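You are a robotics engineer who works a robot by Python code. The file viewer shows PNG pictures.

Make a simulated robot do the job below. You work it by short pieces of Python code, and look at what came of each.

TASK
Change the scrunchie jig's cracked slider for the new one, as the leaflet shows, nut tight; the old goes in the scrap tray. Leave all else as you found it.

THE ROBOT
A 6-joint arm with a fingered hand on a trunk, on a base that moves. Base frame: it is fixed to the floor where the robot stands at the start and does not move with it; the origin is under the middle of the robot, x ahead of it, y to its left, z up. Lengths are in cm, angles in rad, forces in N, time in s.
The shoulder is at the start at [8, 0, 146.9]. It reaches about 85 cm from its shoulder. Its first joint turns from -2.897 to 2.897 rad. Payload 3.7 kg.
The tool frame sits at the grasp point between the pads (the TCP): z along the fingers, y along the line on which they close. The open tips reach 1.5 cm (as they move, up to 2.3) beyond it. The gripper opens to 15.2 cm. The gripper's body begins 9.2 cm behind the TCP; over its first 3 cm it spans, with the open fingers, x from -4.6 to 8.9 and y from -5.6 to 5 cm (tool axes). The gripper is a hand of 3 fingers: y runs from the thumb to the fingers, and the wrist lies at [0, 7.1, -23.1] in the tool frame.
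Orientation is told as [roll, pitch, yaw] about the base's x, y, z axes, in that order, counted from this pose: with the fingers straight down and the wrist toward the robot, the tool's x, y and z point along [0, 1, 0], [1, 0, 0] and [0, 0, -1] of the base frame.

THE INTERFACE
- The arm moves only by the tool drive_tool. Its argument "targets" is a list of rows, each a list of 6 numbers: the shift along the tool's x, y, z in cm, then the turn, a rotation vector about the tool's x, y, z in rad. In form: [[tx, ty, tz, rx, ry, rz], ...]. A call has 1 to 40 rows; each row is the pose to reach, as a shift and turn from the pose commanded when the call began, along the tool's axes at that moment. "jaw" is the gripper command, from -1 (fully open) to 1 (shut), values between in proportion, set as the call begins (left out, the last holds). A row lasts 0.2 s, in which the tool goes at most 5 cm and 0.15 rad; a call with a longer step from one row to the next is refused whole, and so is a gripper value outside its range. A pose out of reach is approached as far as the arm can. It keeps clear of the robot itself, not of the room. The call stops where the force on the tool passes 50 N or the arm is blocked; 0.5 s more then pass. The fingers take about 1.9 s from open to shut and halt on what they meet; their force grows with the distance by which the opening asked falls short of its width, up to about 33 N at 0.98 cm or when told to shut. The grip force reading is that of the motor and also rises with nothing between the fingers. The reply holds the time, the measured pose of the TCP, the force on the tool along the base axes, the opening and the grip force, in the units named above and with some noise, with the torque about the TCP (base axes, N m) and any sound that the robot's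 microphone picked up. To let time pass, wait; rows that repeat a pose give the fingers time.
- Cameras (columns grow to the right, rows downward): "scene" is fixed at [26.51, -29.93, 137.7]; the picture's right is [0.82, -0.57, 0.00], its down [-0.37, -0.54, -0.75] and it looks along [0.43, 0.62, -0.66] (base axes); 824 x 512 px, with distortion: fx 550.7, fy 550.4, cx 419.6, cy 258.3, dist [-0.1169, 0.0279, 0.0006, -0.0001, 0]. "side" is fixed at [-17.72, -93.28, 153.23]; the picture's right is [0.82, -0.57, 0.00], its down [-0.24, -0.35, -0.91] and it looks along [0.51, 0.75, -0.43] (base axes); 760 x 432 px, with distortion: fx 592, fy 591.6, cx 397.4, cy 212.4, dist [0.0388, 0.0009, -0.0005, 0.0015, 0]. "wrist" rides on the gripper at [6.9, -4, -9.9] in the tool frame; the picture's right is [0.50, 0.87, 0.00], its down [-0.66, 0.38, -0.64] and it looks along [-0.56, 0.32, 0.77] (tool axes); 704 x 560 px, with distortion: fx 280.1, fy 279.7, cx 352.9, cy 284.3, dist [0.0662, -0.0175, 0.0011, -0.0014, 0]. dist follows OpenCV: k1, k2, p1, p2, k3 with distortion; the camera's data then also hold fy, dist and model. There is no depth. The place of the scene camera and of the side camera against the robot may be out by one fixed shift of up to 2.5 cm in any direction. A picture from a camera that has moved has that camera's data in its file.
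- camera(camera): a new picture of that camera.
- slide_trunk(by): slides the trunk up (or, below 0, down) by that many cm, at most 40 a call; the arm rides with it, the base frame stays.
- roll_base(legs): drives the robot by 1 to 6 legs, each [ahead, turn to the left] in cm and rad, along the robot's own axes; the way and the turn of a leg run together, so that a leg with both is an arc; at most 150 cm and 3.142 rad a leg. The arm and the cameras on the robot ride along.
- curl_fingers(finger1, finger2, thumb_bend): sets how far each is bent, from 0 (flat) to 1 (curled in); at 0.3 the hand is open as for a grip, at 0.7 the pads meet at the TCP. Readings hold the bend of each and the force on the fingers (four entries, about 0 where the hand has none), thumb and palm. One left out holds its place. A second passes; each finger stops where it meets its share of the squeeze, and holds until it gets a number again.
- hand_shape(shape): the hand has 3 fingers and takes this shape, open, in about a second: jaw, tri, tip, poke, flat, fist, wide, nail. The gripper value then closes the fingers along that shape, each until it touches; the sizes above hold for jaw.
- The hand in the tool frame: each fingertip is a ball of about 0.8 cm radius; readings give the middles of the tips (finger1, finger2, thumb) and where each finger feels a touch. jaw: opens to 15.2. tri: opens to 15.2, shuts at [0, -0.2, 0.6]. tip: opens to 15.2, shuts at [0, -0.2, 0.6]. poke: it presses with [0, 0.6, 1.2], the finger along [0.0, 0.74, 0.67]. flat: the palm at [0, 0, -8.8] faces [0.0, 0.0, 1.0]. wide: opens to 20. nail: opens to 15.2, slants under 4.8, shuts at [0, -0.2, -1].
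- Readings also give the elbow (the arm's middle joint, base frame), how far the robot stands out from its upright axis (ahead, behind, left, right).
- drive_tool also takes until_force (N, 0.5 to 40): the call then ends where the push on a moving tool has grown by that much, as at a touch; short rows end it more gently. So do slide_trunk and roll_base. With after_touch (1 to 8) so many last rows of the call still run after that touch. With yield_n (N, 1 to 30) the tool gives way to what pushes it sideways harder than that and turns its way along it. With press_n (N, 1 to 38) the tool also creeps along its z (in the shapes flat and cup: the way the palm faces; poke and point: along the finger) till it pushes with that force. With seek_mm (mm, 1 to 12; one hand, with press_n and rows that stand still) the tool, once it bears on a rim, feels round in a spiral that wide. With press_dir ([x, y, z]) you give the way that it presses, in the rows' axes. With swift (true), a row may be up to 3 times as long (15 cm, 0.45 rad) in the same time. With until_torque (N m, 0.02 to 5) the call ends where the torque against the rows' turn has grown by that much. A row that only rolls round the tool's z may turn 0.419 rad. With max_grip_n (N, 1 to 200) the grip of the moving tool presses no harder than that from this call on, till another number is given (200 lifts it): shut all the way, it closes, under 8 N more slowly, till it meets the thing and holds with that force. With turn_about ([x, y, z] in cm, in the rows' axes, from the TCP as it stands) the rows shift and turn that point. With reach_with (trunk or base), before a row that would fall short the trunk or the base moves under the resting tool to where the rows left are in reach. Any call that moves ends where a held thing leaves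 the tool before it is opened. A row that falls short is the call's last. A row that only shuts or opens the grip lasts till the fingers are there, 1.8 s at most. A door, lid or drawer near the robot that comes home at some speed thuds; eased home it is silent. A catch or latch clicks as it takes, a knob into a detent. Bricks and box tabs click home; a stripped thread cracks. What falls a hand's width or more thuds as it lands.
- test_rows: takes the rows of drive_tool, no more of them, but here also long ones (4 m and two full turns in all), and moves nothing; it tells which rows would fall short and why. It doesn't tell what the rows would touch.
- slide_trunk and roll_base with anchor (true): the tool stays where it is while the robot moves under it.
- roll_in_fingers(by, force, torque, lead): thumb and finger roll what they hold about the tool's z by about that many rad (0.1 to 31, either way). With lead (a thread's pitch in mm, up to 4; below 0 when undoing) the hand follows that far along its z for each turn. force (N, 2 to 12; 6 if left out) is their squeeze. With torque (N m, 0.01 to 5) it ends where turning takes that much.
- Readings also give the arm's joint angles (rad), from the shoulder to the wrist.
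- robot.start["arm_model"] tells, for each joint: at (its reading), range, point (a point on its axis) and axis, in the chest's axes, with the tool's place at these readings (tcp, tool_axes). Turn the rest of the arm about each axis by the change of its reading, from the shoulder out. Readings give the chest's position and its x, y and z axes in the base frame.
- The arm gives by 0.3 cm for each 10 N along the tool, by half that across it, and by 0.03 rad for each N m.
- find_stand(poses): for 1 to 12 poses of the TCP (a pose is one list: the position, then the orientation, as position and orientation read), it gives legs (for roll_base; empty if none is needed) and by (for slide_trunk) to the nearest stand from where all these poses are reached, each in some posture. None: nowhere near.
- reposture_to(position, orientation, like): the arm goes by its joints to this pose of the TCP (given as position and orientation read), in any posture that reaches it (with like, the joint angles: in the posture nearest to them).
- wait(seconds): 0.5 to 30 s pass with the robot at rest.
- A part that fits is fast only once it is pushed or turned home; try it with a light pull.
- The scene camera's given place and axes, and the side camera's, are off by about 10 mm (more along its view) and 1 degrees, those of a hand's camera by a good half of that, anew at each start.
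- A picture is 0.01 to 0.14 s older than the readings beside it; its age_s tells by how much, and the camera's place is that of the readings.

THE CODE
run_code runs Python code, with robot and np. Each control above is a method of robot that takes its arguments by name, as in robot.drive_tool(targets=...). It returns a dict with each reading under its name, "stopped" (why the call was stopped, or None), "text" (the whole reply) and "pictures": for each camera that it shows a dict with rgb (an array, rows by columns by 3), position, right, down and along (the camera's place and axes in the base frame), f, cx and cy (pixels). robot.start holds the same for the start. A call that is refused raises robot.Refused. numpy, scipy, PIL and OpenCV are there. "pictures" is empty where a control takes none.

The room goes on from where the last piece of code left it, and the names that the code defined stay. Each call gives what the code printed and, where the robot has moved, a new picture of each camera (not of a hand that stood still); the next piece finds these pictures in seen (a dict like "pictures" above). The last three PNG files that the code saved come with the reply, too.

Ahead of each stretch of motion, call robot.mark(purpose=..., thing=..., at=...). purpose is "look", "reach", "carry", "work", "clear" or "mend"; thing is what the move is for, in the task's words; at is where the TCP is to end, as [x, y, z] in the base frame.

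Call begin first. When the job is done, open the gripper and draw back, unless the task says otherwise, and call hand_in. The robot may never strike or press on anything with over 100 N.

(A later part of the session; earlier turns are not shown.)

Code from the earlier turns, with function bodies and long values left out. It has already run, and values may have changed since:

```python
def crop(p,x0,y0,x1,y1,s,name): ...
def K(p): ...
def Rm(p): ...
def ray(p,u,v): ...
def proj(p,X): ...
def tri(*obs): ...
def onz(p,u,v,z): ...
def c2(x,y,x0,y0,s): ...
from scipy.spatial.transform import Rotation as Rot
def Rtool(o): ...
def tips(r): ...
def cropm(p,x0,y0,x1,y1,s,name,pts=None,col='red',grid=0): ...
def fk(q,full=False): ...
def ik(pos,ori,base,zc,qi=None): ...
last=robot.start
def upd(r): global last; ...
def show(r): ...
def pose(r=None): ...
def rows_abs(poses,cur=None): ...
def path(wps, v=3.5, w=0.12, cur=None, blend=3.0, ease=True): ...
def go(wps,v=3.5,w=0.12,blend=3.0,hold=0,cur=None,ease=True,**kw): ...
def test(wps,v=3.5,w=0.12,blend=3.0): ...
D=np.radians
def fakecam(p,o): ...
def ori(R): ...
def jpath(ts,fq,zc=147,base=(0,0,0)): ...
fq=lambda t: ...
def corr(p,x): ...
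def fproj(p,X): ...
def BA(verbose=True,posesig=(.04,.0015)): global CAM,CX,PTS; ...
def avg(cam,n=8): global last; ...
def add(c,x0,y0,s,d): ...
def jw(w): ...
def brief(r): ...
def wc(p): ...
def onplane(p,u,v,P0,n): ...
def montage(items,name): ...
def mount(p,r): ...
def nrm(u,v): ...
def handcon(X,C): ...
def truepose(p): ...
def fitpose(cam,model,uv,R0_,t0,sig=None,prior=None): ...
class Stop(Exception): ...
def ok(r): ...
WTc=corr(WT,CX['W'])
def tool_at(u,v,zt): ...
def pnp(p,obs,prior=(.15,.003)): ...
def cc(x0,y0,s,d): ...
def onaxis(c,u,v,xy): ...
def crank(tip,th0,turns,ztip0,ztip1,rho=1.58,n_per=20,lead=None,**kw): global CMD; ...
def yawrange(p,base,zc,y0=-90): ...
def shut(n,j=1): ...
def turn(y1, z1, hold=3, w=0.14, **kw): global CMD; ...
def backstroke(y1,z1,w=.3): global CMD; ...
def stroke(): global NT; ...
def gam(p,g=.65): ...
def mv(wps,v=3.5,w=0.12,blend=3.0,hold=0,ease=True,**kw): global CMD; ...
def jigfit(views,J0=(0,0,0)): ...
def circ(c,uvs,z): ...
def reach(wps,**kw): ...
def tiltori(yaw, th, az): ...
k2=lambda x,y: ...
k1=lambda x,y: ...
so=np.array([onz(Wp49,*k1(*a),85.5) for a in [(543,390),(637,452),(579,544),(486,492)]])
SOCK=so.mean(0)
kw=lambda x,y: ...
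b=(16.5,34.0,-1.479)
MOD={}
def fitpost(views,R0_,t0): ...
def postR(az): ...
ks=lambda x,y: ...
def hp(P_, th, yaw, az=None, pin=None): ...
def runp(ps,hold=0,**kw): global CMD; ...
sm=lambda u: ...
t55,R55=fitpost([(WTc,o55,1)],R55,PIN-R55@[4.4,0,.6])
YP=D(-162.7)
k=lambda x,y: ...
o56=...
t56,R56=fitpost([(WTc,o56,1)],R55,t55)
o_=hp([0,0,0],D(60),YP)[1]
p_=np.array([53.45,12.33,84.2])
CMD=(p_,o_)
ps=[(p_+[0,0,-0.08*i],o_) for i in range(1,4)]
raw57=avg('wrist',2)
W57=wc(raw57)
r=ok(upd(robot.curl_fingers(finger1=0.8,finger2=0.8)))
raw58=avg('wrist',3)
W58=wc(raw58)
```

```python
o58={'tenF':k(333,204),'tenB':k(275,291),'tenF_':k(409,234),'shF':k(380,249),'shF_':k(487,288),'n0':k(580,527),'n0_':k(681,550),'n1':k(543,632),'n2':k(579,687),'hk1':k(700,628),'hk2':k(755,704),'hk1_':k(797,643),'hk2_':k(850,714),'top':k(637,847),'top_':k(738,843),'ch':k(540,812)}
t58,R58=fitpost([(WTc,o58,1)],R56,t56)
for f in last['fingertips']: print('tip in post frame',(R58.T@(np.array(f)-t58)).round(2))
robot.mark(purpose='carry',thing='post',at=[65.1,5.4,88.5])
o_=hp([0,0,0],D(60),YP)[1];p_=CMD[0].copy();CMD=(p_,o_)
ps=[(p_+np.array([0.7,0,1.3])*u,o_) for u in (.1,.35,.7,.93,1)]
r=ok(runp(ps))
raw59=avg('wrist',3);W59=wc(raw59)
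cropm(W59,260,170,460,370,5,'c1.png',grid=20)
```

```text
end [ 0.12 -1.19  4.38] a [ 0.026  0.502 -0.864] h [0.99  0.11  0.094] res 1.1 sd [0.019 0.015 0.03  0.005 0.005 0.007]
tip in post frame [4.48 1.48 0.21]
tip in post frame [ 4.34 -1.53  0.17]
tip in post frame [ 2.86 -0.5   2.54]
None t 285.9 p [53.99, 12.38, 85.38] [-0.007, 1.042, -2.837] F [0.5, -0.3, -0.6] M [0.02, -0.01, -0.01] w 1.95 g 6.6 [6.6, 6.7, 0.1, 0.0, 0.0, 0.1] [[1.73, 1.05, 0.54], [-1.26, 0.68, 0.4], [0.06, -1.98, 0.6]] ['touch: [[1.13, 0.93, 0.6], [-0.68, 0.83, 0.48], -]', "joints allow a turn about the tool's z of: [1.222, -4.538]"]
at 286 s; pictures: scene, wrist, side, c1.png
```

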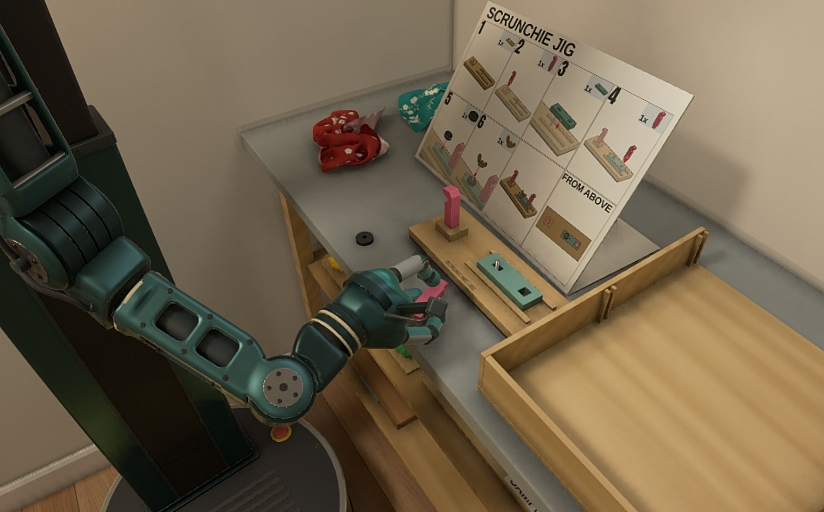

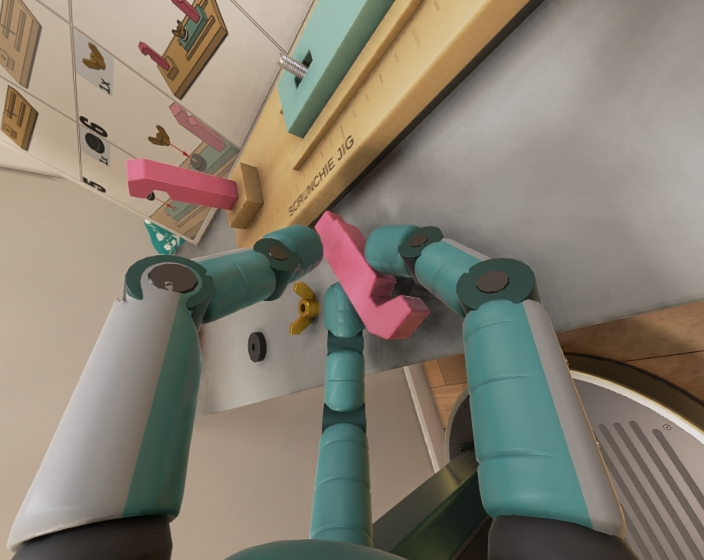

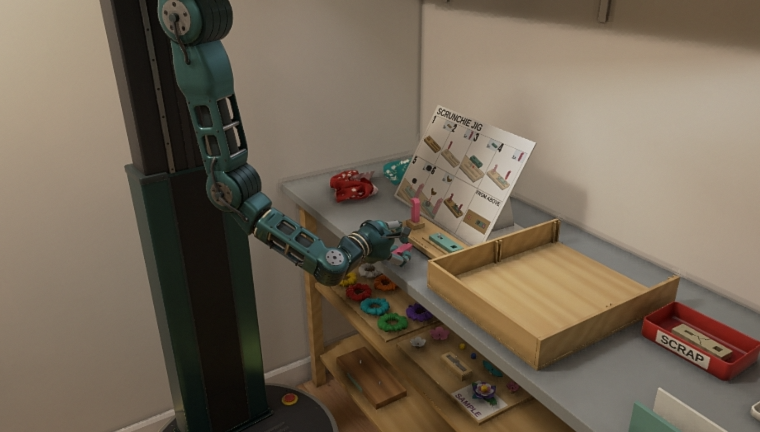

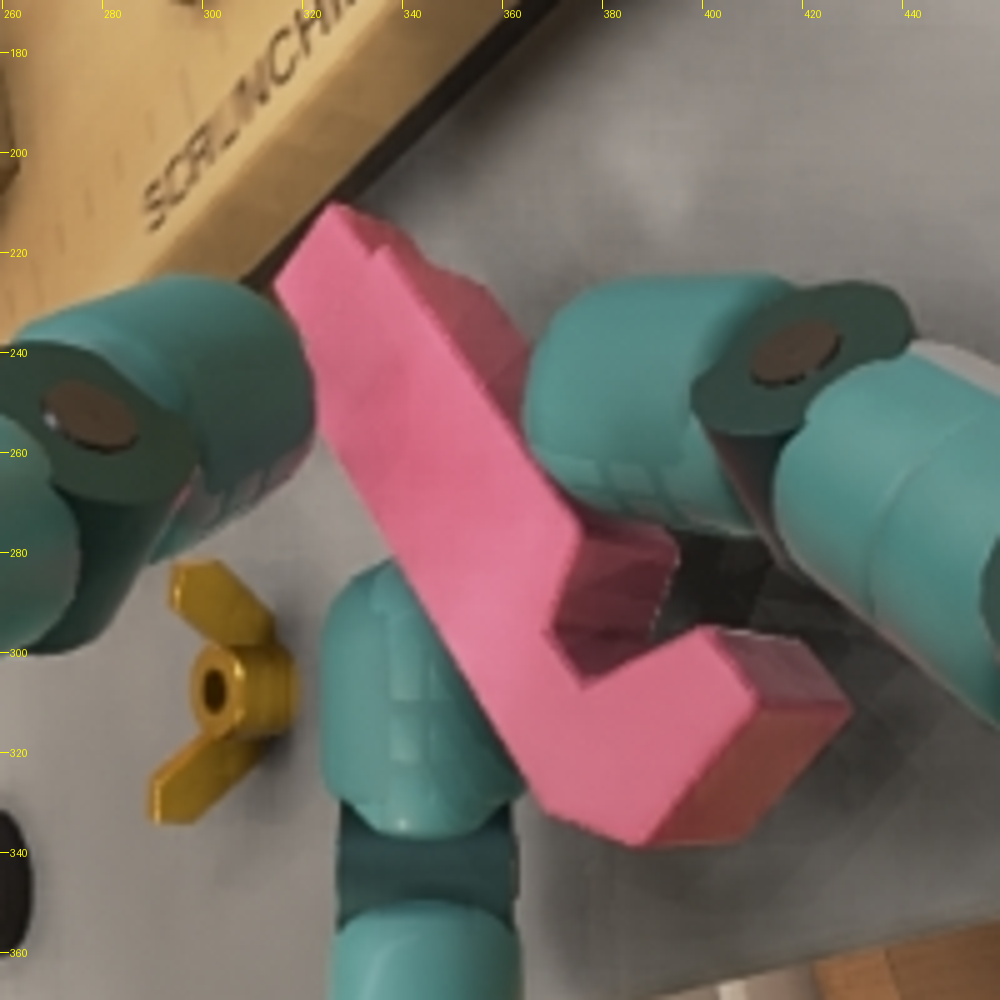

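```python
YH=D(-92.2)
RPW=np.array([[0,0,1],[np.cos(YH),np.sin(YH),0],[-np.sin(YH),np.cos(YH),0]]).T;print(np.linalg.det(RPW))
def handfor(Ew,t,R):
    Rh=RPW@R.T; return np.array(Ew,float)-Rh@t,ori(Rh)
pH,oH=handfor([SOCK[0],SOCK[1],86.7],t58,R58);print(pH,np.degrees(oH))
for zc in (130,132,134,136):
    q=np.array([-1.1,0.91,0,0.74,0.1,-1.37,2.79])
    print(zc,ik(pH,oH,b,zc,q),ik(pH-[0,0,2.5],oH,b,zc,q),ik(pH+[0,0,3],oH,b,zc,q))
Rh=Rtool(oH)
for n,v in {'thumb tip':[0,-2,.6],'thumb back':[0,-4.4,-.4],'thumb PIP':[0,-6.6,-4.0],'body':[0,-5.6,-10],'cam':[8.4,-5,-9.9],'f1 back':[3.8,2.2,-.4],'f2 back':[-3.4,2,-.4]}.items():
    X=pH-[0,0,2.4]+Rh@v;print(n,X.round(1),'leaflet x',round(72.1+(X[2]-82.3)*.585,1))
```

```text
0.9999999999999999
[66.27918419  5.77065914 91.07529739] [   1.72633514  -30.15619859 -174.91093744]
130 (array([-1.14,  1.05,  0.  ,  0.6 ,  0.05, -1.48,  2.7 ]), 0.0) (array([-1.14,  1.08,  0.  ,  0.44,  0.05, -1.35,  2.69]), 0.0) (array([-1.14,  1.05,  0.  ,  0.71,  0.05, -1.6 ,  2.7 ]), 0.0)
132 (array([-1.14,  1.07,  0.  ,  0.48,  0.05, -1.38,  2.69]), 0.0) (array([-1.14,  1.13,  0.  ,  0.24,  0.05, -1.2 ,  2.68]), 0.21) (array([-1.14,  1.04,  0.  ,  0.65,  0.05, -1.52,  2.7 ]), 0.0)
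134 (array([-1.14,  1.14,  0.  ,  0.24,  0.05, -1.21,  2.68]), 0.1) (array([-1.14,  1.1 ,  0.  ,  0.24,  0.06, -1.15,  2.68]), 0.65) (array([-1.14,  1.05,  0.  ,  0.55,  0.05, -1.44,  2.7 ]), 0.0)
136 (array([-1.14,  1.11,  0.  ,  0.24,  0.06, -1.16,  2.68]), 0.53) (array([-1.14,  1.07,  0.  ,  0.24,  0.06, -1.1 ,  2.67]), 1.13) (array([-1.14,  1.1 ,  0.  ,  0.38,  0.05, -1.31,  2.69]), 0.0)
thumb tip [67.7  5.9 87.2] leaflet x 74.9
thumb back [70.3  6.1 86.8] leaflet x 74.7
thumb PIP [74.   6.6 88.8] leaflet x 75.9
body [76.1  6.9 94.5] leaflet x 79.2
cam [76.4 -1.5 94.9] leaflet x 79.5
f1 back [65.   1.9 90.2] leaflet x 76.7
f2 back [64.4  9.  89.9] leaflet x 76.6
at 286 s; pictures: none, as the robot has not moved
```

```python
from scipy.spatial.transform import Slerp
q=np.array(last['joint angles'])
for zc in (137,134,131,129): print(zc,ik(CMD[0],CMD[1],b,zc,q))
Pp=np.array([.23,.87,.5])
def carry(pEnd,oEnd,n,lift):
    Ra,Rb=Rtool(CMD[1]),Rtool(oEnd);sl=Slerp([0,1],Rot.from_matrix([Ra,Rb]));A=CMD[0]+Ra@Pp;B_=pEnd+Rb@Pp;ps=[]
    w=np.ones(n);w[0]=.4;w[1]=.8;w[-1]=.3;w[-2]=.65;us=w.cumsum()/w.sum()
    for u in us:
        R=sl(u).as_matrix();X=A+(B_-A)*sm(u)*[1,1,0]+(B_-A)*[0,0,1-(1-u)**2.2]+[0,0,lift*np.sin(np.pi*u)]
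        ps.append((X-R@Pp,ori(R)))
    return ps
ps=carry(pH+[0,0,10.5],oH,22,0)
for p,o in ps[::2]+ps[-1:]:
    q,e=ik(p,o,b,139.8,q);print(p.round(1),(p+Rtool(o)@t58).round(1),q,e)
print(robot.test_rows(targets=rows_abs(ps,CMD))['text'])
```

```text
137 (array([-0.52, -0.05,  0.  ,  1.29,  1.84, -1.34,  1.18]), 0.0)
134 (array([-0.52, -0.09,  0.  ,  1.46,  1.81, -1.31,  1.3 ]), 0.0)
131 (array([-0.52, -0.12,  0.  ,  1.6 ,  1.78, -1.28,  1.42]), 0.0)
129 (array([-0.52, -0.13,  0.  ,  1.69,  1.76, -1.27,  1.5 ]), 0.0)
[54.2 12.4 86.2] [58.4 13.5 84.9] [-0.53 -0.03  0.    1.21  1.83 -1.33  1.13] 0.0
[54.7 12.2 89.3] [58.7 13.2 87.4] [-0.58 -0.09  0.    1.54  1.63 -1.18  1.44] 0.0
[55.7 11.7 92.3] [59.4 12.6 89.8] [-0.66 -0.07  0.    1.76  1.34 -1.11  1.8 ] 0.0
[57.1 10.9 94.9] [60.4 11.7 91.8] [-0.75  0.01  0.    1.88  1.05 -1.15  2.13] 0.0
[58.8 10.1 97. ] [61.5 10.6 93.4] [-0.83  0.14  0.    1.91  0.81 -1.26  2.37] 0.0
[60.5  9.1 98.7] [62.7  9.5 94.7] [-0.91  0.29  0.    1.85  0.62 -1.4   2.53] 0.0
[ 62.3   8.1 100. ] [63.8  8.4 95.7] [-0.97  0.44  0.    1.73  0.48 -1.52  2.61] 0.0
[ 63.8   7.2 100.9] [64.7  7.3 96.4] [-1.03  0.58  0.    1.55  0.36 -1.6   2.65] 0.0
[ 65.1   6.5 101.4] [65.3  6.4 96.9] [-1.07  0.73  0.    1.32  0.24 -1.63  2.66] 0.0
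[ 66.    6.  101.6] [65.5  5.7 97.1] [-1.11  0.87  0.    1.03  0.14 -1.61  2.68] 0.0
[ 66.3   5.8 101.6] [65.2  5.4 97.2] [-1.14  1.01  0.    0.71  0.06 -1.54  2.69] 0.0
[ 66.3   5.8 101.6] [65.1  5.4 97.2] [-1.14  1.05  0.    0.63  0.05 -1.51  2.7 ] 0.0
every row is in reach
fingertips at the last pose, as now bent (base frame): [[65.3, 3.9, 101.5], [65.4, 7.0, 101.4], [67.7, 5.9, 99.9]]
at 286 s; pictures: scene, wrist, side
```

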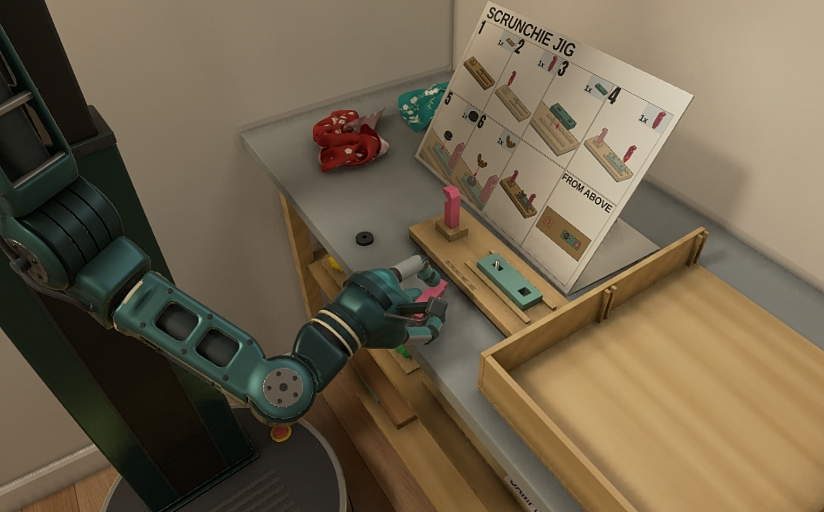

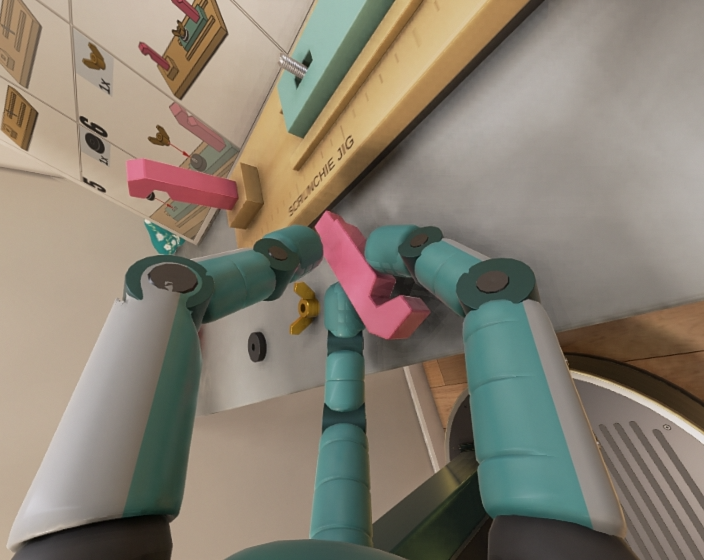

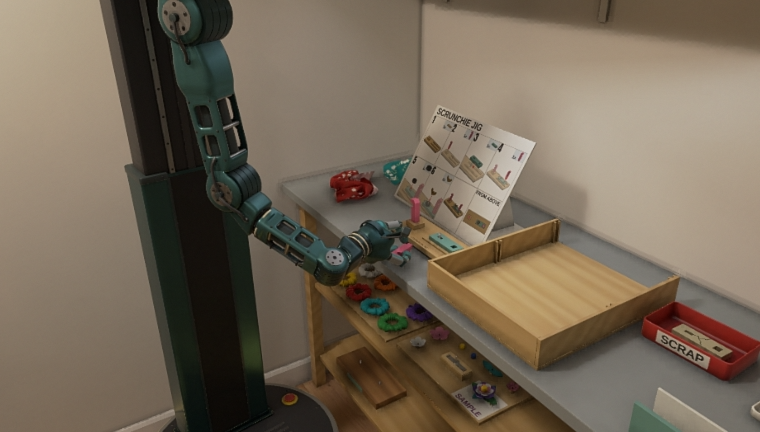

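```python
robot.mark(purpose='carry',thing='post',at=(pH-[0,0,2.4]).round(2).tolist())
r=ok(runp(ps))
assert min(r['finger forces'][:2])>4
r=ok(upd(robot.slide_trunk(by=-10.2))); CMD=(CMD[0]+[0,0,-10.2],CMD[1]); print(r['chest position'],r['joint angles'])
raw60=avg('wrist',6);W60=wc(raw60);print(truepose(raw60))
cropm(W60,260,150,460,370,5,'c1.png',grid=20)
S60=dict(CAM['S'],rgb=avg('scene',12)['rgb']);cropm(S60,480,220,580,325,10,'c2.png',grid=10)
```

```text
None t 290.8 p [66.39, 5.86, 101.35] [0.028, -0.529, -3.044] F [-0.6, -0.6, 0.0] M [-0.03, -0.01, -0.02] w 1.95 g 7.2 [6.5, 6.5, 0.1, 0.1, 0.1, 0.0] [[1.73, 1.05, 0.54], [-1.26, 0.68, 0.4], [0.06, -1.98, 0.6]] ['touch: [[1.08, 0.93, 0.6], [-0.71, 0.77, 0.47], -]', "joints allow a turn about the tool's z of: [0.349, -0.175]"]
None t 292.6 p [66.3, 5.75, 91.21] [0.028, -0.529, -3.044] F [0.1, 0.4, -0.2] M [0.02, 0.0, -0.03] w 1.95 g 6.6 [6.5, 6.6, 0.0, 0.1, 0.0, 0.1] [[1.73, 1.05, 0.54], [-1.26, 0.68, 0.4], [0.06, -1.98, 0.6]] ['touch: [[1.12, 0.86, 0.59], [-0.7, 0.82, 0.5], -]']
[16.49, 33.95, 129.78] [-1.143, 1.059, 0.0, 0.593, 0.052, -1.491, 2.691]
(array([66.25440898,  5.91953553, 91.39405294]), array([ 0.02974984, -0.52925407, -3.04360521]))
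at 293 s; pictures: scene, wrist, side, c1.png, c2.png
```

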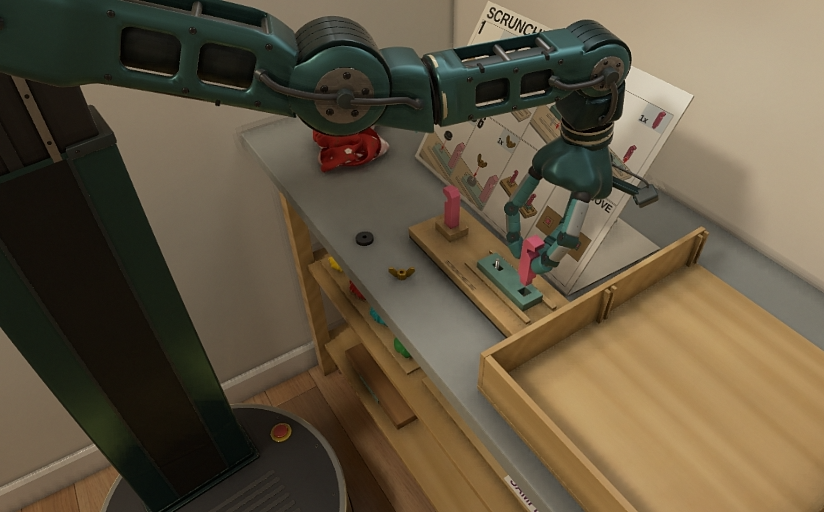

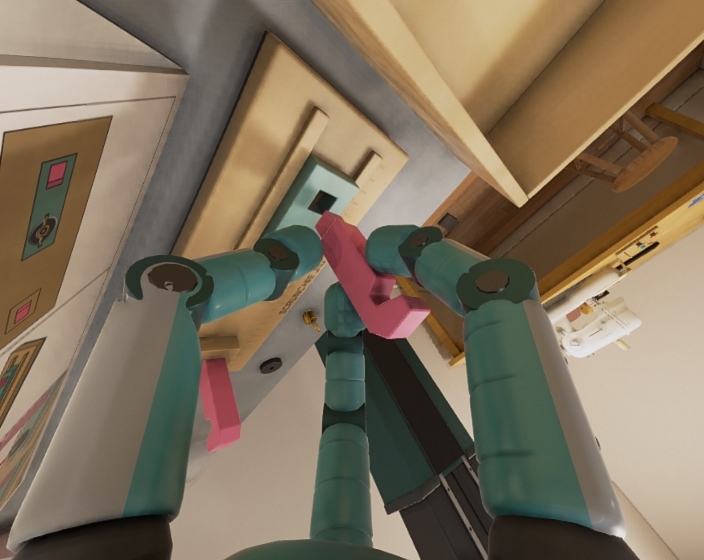

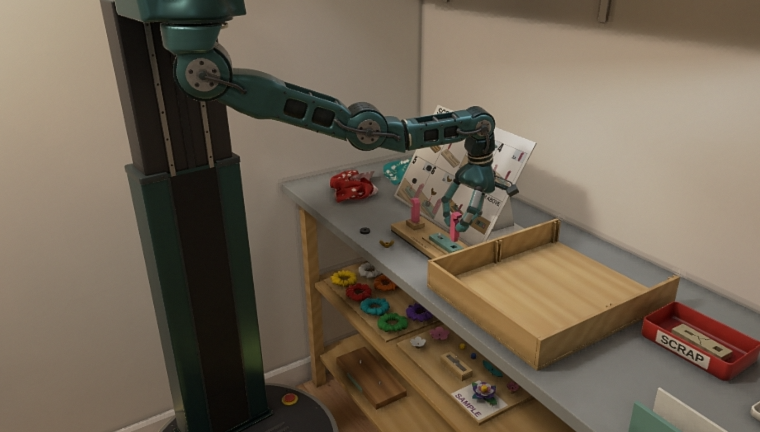

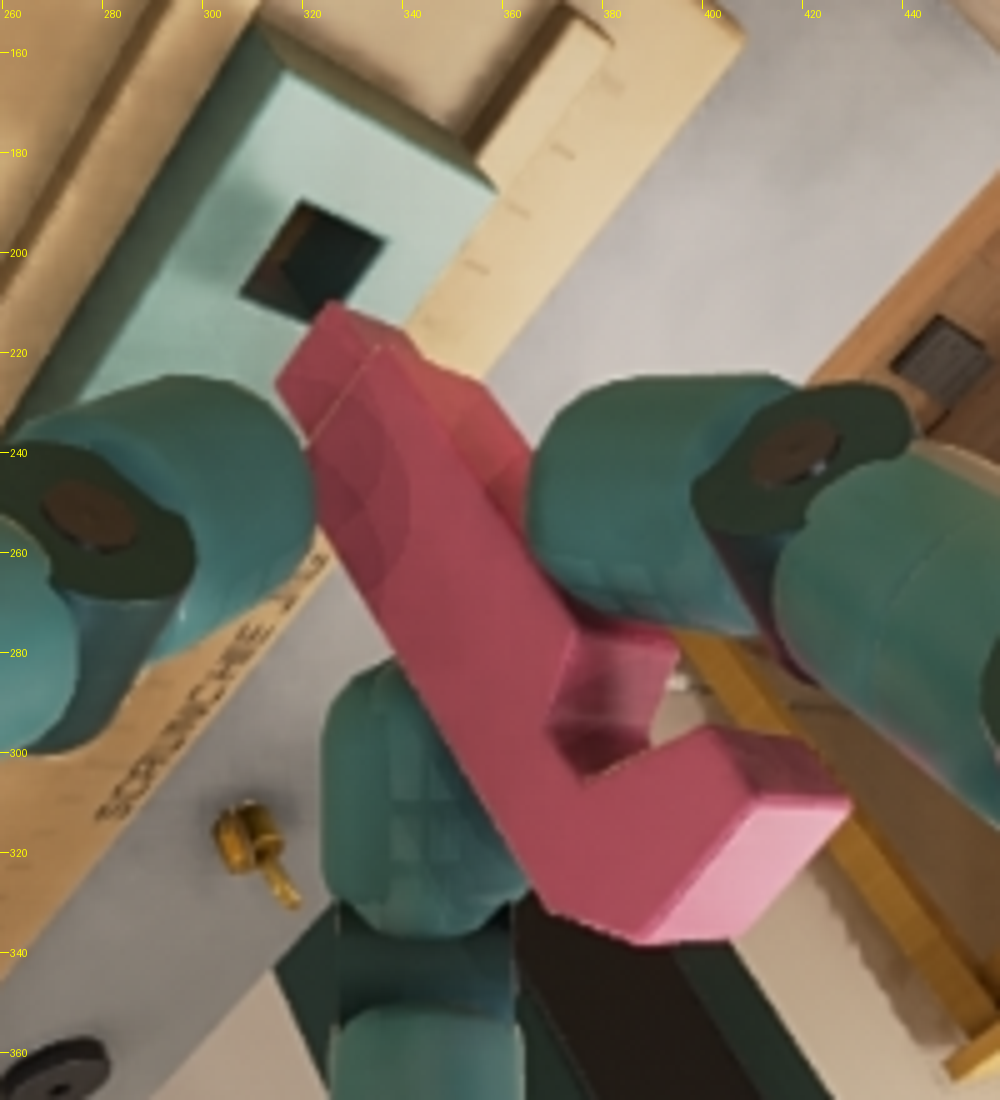

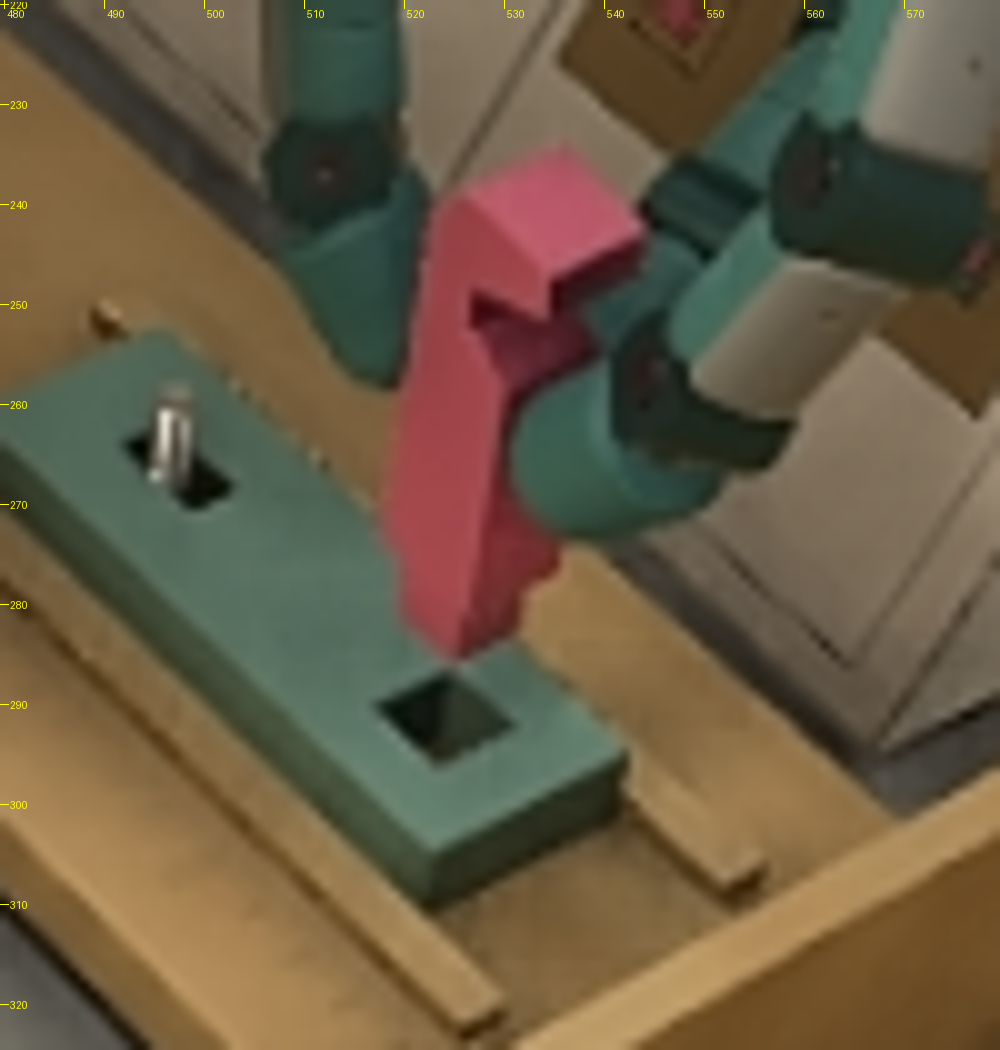

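```python
k=lambda x,y:c2(x,y,260,150,5);ks=lambda x,y:c2(x,y,480,220,10)
for n,a in zip(['ns_FR','ns_NR','ns_NL','ns_FL'],so): PTS[n]=a
PTS['nsl_FR']=np.array([66.78,3.57,85.5]);PTS['nsl_NR']=np.array([63.45,3.69,85.5])
obs={'ns_FR':k(302,198),'ns_NR':k(388,241),'ns_FL':k(238,294),'nsl_FR':k(285,69),'nsl_NR':k(498,192),'railN':k(613,45),'bdNR':k(745,40),'railFR':(329,117),'leafBR':(189,75),'leafBRin':(176,96),'bdFL':(231,372)}
Wp60=pnp(raw60,obs,prior=(.25,.004));print((fproj(Wp60,np.array([PTS[a] for a in obs]))-np.array(list(obs.values()))).round(1).tolist())
sS={'ns_FL':ks(447,668),'ns_FR':ks(517,722),'ns_NR':ks(440,765),'ns_NL':ks(374,706),'nsl_FR':ks(628,757),'nsl_NR':ks(432,850)}
print('scene res',(fproj(S60,np.array([PTS[a] for a in sS]))-np.array(list(sS.values()))).round(1).tolist())
o60={'tenF':k(333,301),'tenB':k(275,384),'tenF_':k(405,331),'shF':k(380,345),'shF_':k(484,384),'n0':k(578,625),'n0_':k(680,648),'n1':k(547,730),'n2':k(583,782),'hk1':k(704,727),'hk2':k(758,801),'hk1_':k(801,741),'hk2_':k(852,806),'top':k(640,945),'top_':k(738,940),'ch':k(545,908)}
t60,R60=fitpost([(WTc,o60,1)],R58,t58)
s60={'tenF_':ks(457,662),'tenF':ks(523,625),'tenB_':ks(402,612),'shF':ks(560,570),'n0_':ks(508,385),'hk1_':ks(548,320),'hk2_':ks(548,283),'hk2':ks(646,235),'top':ks(562,146),'top_':ks(465,192),'ch_':ks(433,210),'n2_':ks(472,290)}
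Ew,Rw=fitpost([(Wp60,o60,1),(S60,s60,1)],RPW,np.array([65.1,5.4,87]))
Ew1,Rw1=fitpost([(Wp60,o60,1)],RPW,np.array([65.1,5.4,87]))
print(SOCK, np.degrees(Rot.from_matrix(RPW@Rw.T).as_rotvec()))
print('scene res post',(fproj(S60,np.array([MOD[n] for n in s60])@Rw.T+Ew)-np.array(list(s60.values()))).round(1).tolist())
```

```text
pnp shift [0.45 0.39 0.08] res 7.9
[[0.2, 0.8], [-1.1, 1.0], [-0.2, 0.5], [0.3, 0.3], [-0.5, 0.8], [-2.1, 1.2], [-1.8, 3.0], [1.1, 1.7], [-2.9, -6.0], [2.3, 0.3], [7.9, -1.4]]
scene res [[-0.2, -0.1], [-0.7, 0.5], [-0.8, -0.0], [-0.4, -0.0], [0.1, -1.0], [-0.0, -0.2]]
end [ 0.14 -1.23  4.39] a [ 0.022  0.513 -0.858] h [0.989 0.113 0.093] res 1.2 sd [0.019 0.015 0.03  0.004 0.005 0.007]
end [65.42  5.6  87.04] a [-0.007  0.009  1.   ] h [-0.003 -1.     0.009] res 2.5 sd [0.017 0.013 0.009 0.002 0.003 0.007]
end [65.43  5.6  87.06] a [-0.006  0.011  1.   ] h [-0.009 -1.     0.011] res 1.2 sd [0.027 0.016 0.023 0.003 0.005 0.008]
[65.1375  5.4175 85.5   ] [ 0.52950875  0.37504906 -2.00265749]
scene res post [[-0.1, -0.2], [0.2, -0.3], [-0.9, -0.5], [0.0, -0.8], [-0.4, -0.5], [-0.9, -1.5], [-0.2, -2.5], [-0.7, -2.5], [-1.0, -1.8], [-0.6, -1.7], [-1.5, -1.0], [-0.4, -1.4]]
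at 293 s; pictures: none, as the robot has not moved
```

```python
cropm(W60,160,20,420,200,4.5,'c1.png',grid=20)
for a in ('leafBR','leafBRin','bdFL'): obs.pop(a)
Wp60=pnp(raw60,obs,prior=(.25,.004));print((fproj(Wp60,np.array([PTS[a] for a in obs]))-np.array(list(obs.values()))).round(1).tolist())
off=np.mean(fproj(S60,np.array([PTS[a] for a in sS]))-np.array(list(sS.values())),0);print(off)
s60b={n:np.array(v)+off for n,v in s60.items()}
Ew,Rw=fitpost([(Wp60,o60,1),(S60,s60b,1)],RPW,np.array([65.1,5.4,87]))
print('scene res post',(fproj(S60,np.array([MOD[n] for n in s60b])@Rw.T+Ew)-np.array(list(s60b.values()))).round(1).tolist())
Ew1,Rw1=fitpost([(Wp60,o60,1)],RPW,np.array([65.1,5.4,87]))
print('tenF tri',tri((Wp60,*o60['tenF']),(S60,*s60b['tenF'])),tri((Wp60,*o60['tenF_']),(S60,*s60b['tenF_'])))
print(SOCK, np.degrees(Rot.from_matrix(RPW@Rw.T).as_rotvec()))
print(so)
```

```text
pnp shift [ 0.21  0.12 -0.02] res 0.9
[[0.3, 0.4], [-0.5, 0.3], [0.1, 0.2], [-0.2, -0.2], [0.3, -0.3], [-0.9, -0.8], [0.4, 0.4], [0.4, 0.1]]
[-0.34277811 -0.137     ]
end [65.39  5.64 86.99] a [-0.006 -0.002  1.   ] h [-0.028 -1.    -0.003] res 1.7 sd [0.017 0.013 0.009 0.002 0.003 0.007]
scene res post [[-0.4, 0.1], [0.1, 0.2], [-0.9, -0.3], [-0.0, -0.2], [-0.4, 0.1], [-0.8, -0.7], [-0.1, -1.7], [-0.3, -1.5], [-0.4, -1.0], [-0.2, -1.1], [-1.0, -0.6], [-0.2, -0.8]]
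end [65.35  5.66 86.96] a [-0.011  0.002  1.   ] h [-0.032 -0.999  0.001] res 1.2 sd [0.026 0.017 0.023 0.003 0.005 0.008]
tenF tri (array([65.95,  5.02, 87.03]), [0.0, 0.0]) (array([64.83,  5.07, 86.98]), [0.01, 0.01])
[65.1375  5.4175 85.5   ] [-0.1411131   0.32919372 -0.59095985]
[[65.75  4.73 85.5 ]
 [64.46  4.81 85.5 ]
 [64.52  6.08 85.5 ]
 [65.82  6.05 85.5 ]]
at 293 s; pictures: c1.png
```

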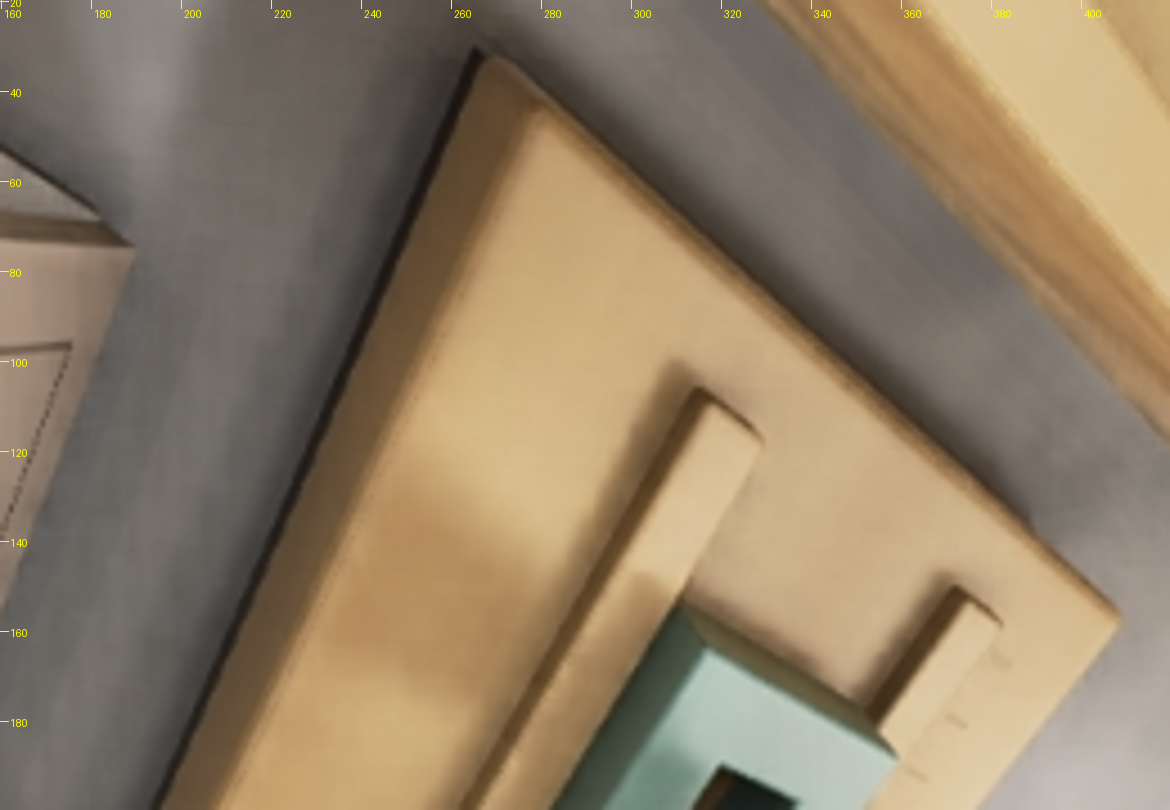

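```python
def shiftpost(d,rv=(0,0,0),n=4,**kw):
    # move the tenon's end by d, turning about it by rv (world axes)
    Ra=Rtool(CMD[1]);E0=CMD[0]+Ra@t60;ps=[]
    for u in (np.arange(1,n+1)/n):
        R=Rot.from_rotvec(np.array(rv)*min(1,1.6*u)).as_matrix()@Ra
        ps.append((E0+np.array(d)*[min(1,1.6*u),min(1,1.6*u),u]-R@t60,ori(R)))
    return runp(ps,**kw)
r=shiftpost([-0.24,-0.22,-1.2],np.radians([-0.1,0.35,-0.6]),n=5,until_force=3);brief(r)
raw61=avg('wrist',6);W61=wc(raw61)
cropm(W61,280,160,380,260,10,'c1.png',grid=10)
S61=dict(CAM['S'],rgb=avg('scene',16)['rgb']);cropm(S61,505,265,550,310,20,'c2.png',grid=5)
```

```text
None t 294.0 p [66.04, 5.52, 90.06] [0.026, -0.528, -3.051] F [-0.6, -0.7, 0.3] M [0.0, -0.02, 0.03] w 1.95 g 6.1 [6.5, 6.6, 0.1, 0.0, 0.1, 0.1] [[1.73, 1.05, 0.54], [-1.26, 0.68, 0.4], [0.06, -1.98, 0.6]] ['touch: [[1.13, 0.87, 0.62], [-0.73, 0.85, 0.53], -]', "joints allow a turn about the tool's z of: [0.175, -0.175]"]
at 294 s; pictures: scene, wrist, side, c1.png, c2.png
```

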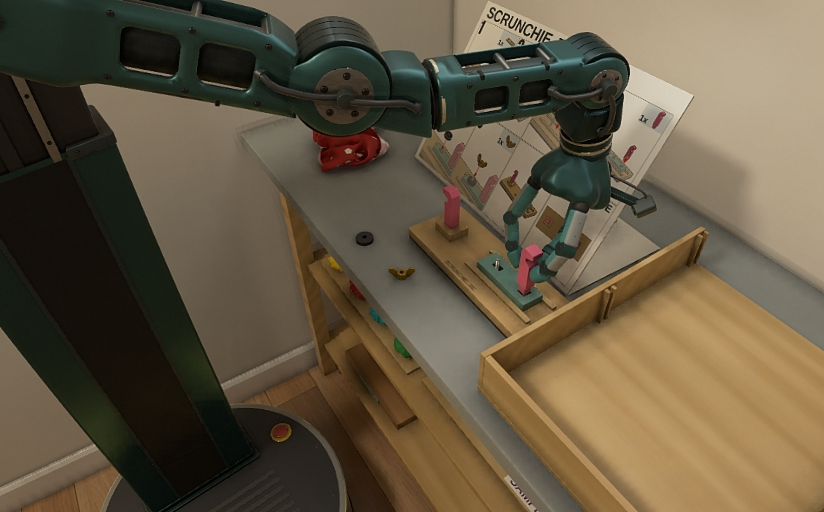

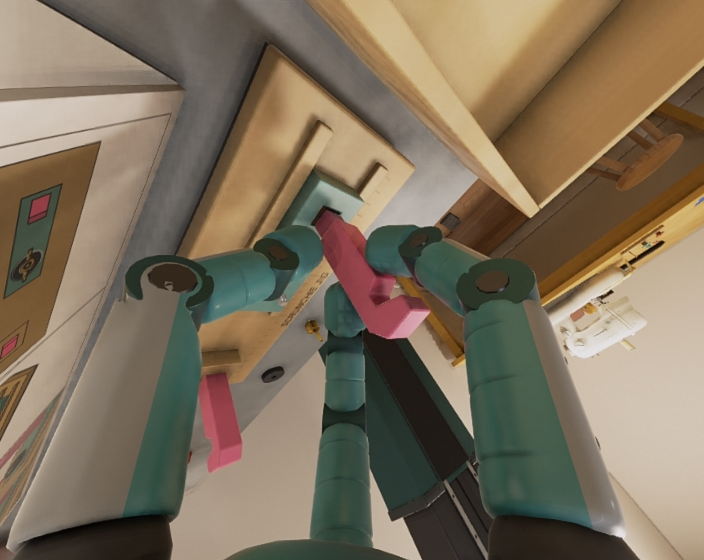

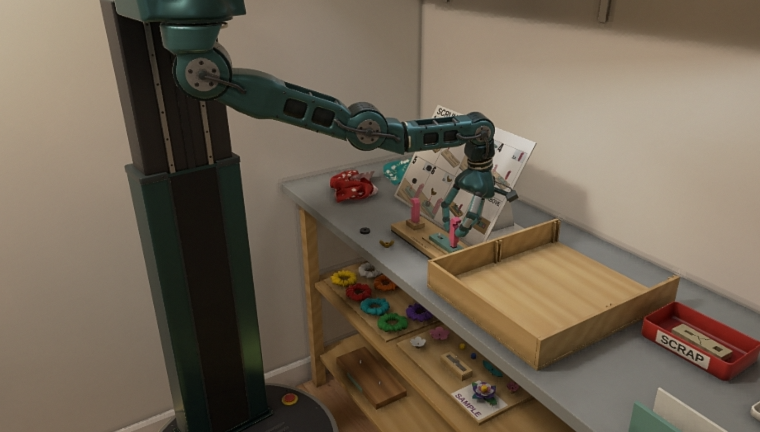

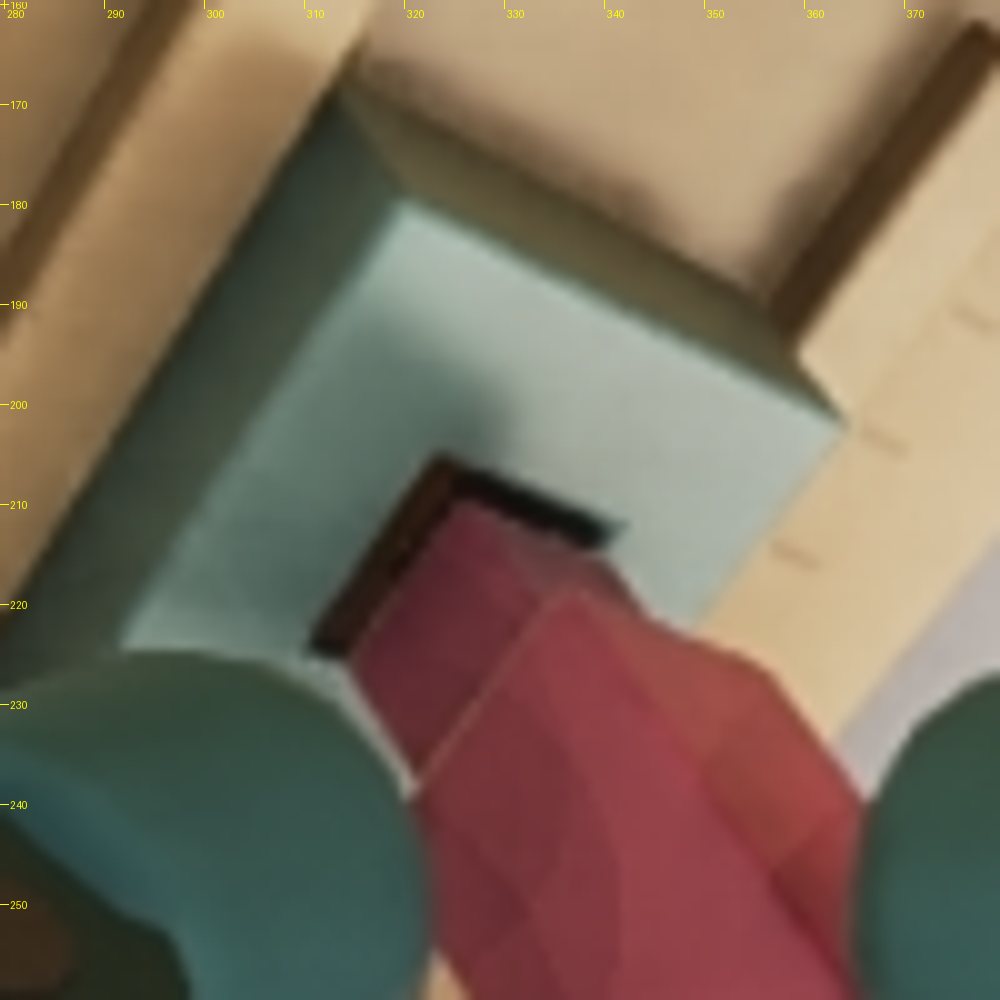

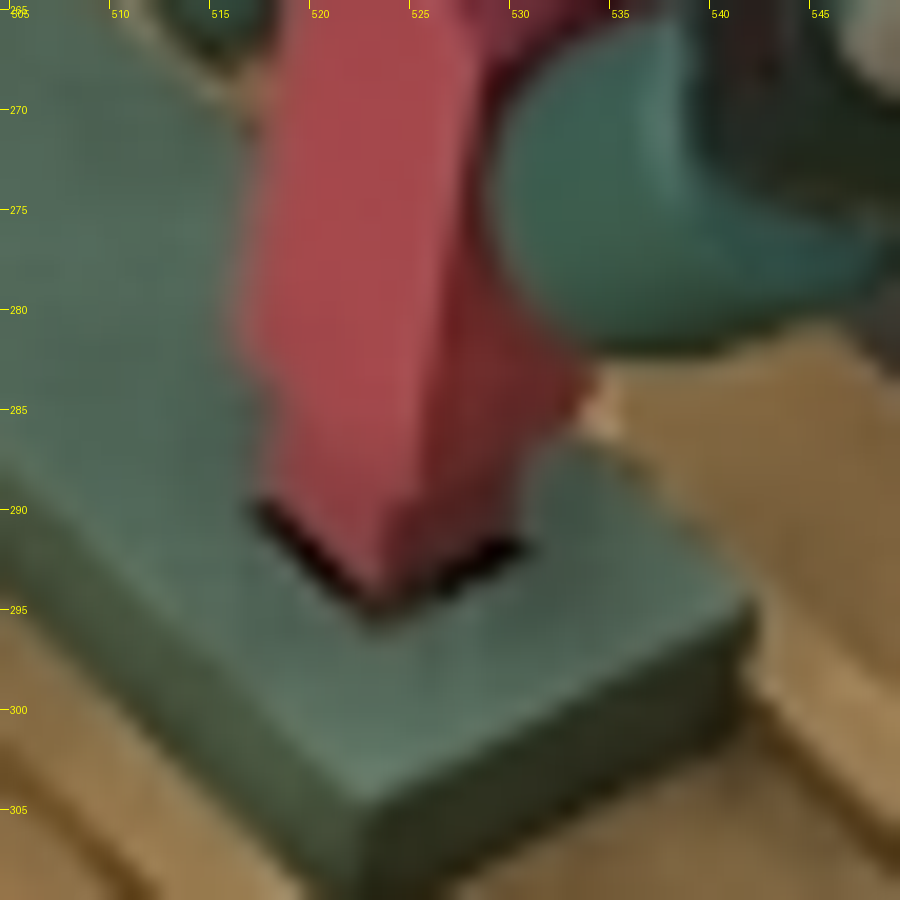

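```python
k=lambda x,y:c2(x,y,280,160,10);ks=lambda x,y:c2(x,y,505,265,20)
obs={'ns_FR':k(443,452),'ns_NR':k(628,522),'ns_FL':k(303,655),'nsl_FR':k(403,200),'nsl_NR':k(848,425),'railFR':(333,131),'bdNR':(414.5,167)}
Wp61=pnp(raw61,obs,prior=(.25,.004));print((fproj(Wp61,np.array([PTS[a] for a in obs]))-np.array(list(obs.values()))).round(1).tolist())
o61=dict(o60);print({n:(np.round(o60[n],1),np.round(k(*v),1)) for n,v in {'tenF':(462,503),'tenB':(349,663),'tenF_':(608,562),'shF':(572,590)}.items()})
o61.update({n:k(*v) for n,v in {'tenF':(462,503),'tenB':(349,663),'tenF_':(608,562),'shF':(572,590)}.items()})
s61={n:np.array(ks(*v))+off for n,v in {'tenF_':(378,598),'tenF':(520,535),'tenB_':(262,492),'shF':(598,410)}.items()}
Ew,Rw=fitpost([(Wp61,o61,1),(S61,s61,2)],RPW,np.array([65.1,5.4,85.8]))
for n in ('tenF','tenF_'): print(n,tri((Wp61,*o61[n]),(S61,*s61[n])))
print(so)
```

```text
pnp shift [0.11 0.15 0.04] res 1.5
[[0.0, 0.3], [-1.5, 0.8], [0.6, -0.7], [-0.1, -0.5], [0.1, -0.8], [0.1, 0.1], [0.7, 1.0]]
{'tenF': (array([326.2, 209.8]), array([325.8, 209.8])), 'tenB': (array([314.6, 226.4]), array([314.4, 225.8])), 'tenF_': (array([340.6, 215.8]), array([340.4, 215.8])), 'shF': (array([335.6, 218.6]), array([336.8, 218.6]))}
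end [65.15  5.42 85.75] a [-0.007  0.005  1.   ] h [-0.048 -0.999  0.005] res 1.3 sd [0.013 0.011 0.013 0.002 0.004 0.007]
tenF (array([65.69,  4.8 , 85.73]), [0.04, 0.04])
tenF_ (array([64.56,  4.89, 85.7 ]), [0.01, 0.01])
[[65.75  4.73 85.5 ]
 [64.46  4.81 85.5 ]
 [64.52  6.08 85.5 ]
 [65.82  6.05 85.5 ]]
at 294 s; pictures: none, as the robot has not moved
```

```python
robot.mark(purpose='work',thing='post',at=(CMD[0]-[0,0,1.5]).round(2).tolist())
C61=(CMD[0].copy(),CMD[1].copy())
r=shiftpost([-0.01,0,-1.6],n=10,until_force=3);brief(r)
raw62=avg('wrist',4);W62=wc(raw62)
cropm(W62,270,160,450,350,5,'c1.png',grid=10)
S62=dict(CAM['S'],rgb=avg('scene',12)['rgb']);cropm(S62,500,245,560,312,14,'c2.png',grid=5)
```

```text
stopped in row 10: the force on the tool changed by as much as was asked; the commanded pose now lies on the row's line, as far along as the tool got t 296.7 p [65.98, 5.64, 88.58] [0.027, -0.528, -3.052] F [-0.4, -0.2, 0.3] M [-0.01, -0.01, 0.02] w 1.96 g 6.9 [6.9, 7.1, 0.1, 0.0, 0.0, 0.0] [[1.73, 1.05, 0.54], [-1.26, 0.68, 0.4], [0.06, -1.98, 0.6]] ['touch: [[1.09, 0.9, 0.63], [-0.77, 0.75, 0.52], -]', "joints allow a turn about the tool's z of: [0.175, 0.0]", "stopped in row 10: the force on the tool changed by as much as was asked; the commanded pose now lies on the row's line, as far along as the tool got"]
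at 297 s; pictures: scene, wrist, side, c1.png, c2.png
```

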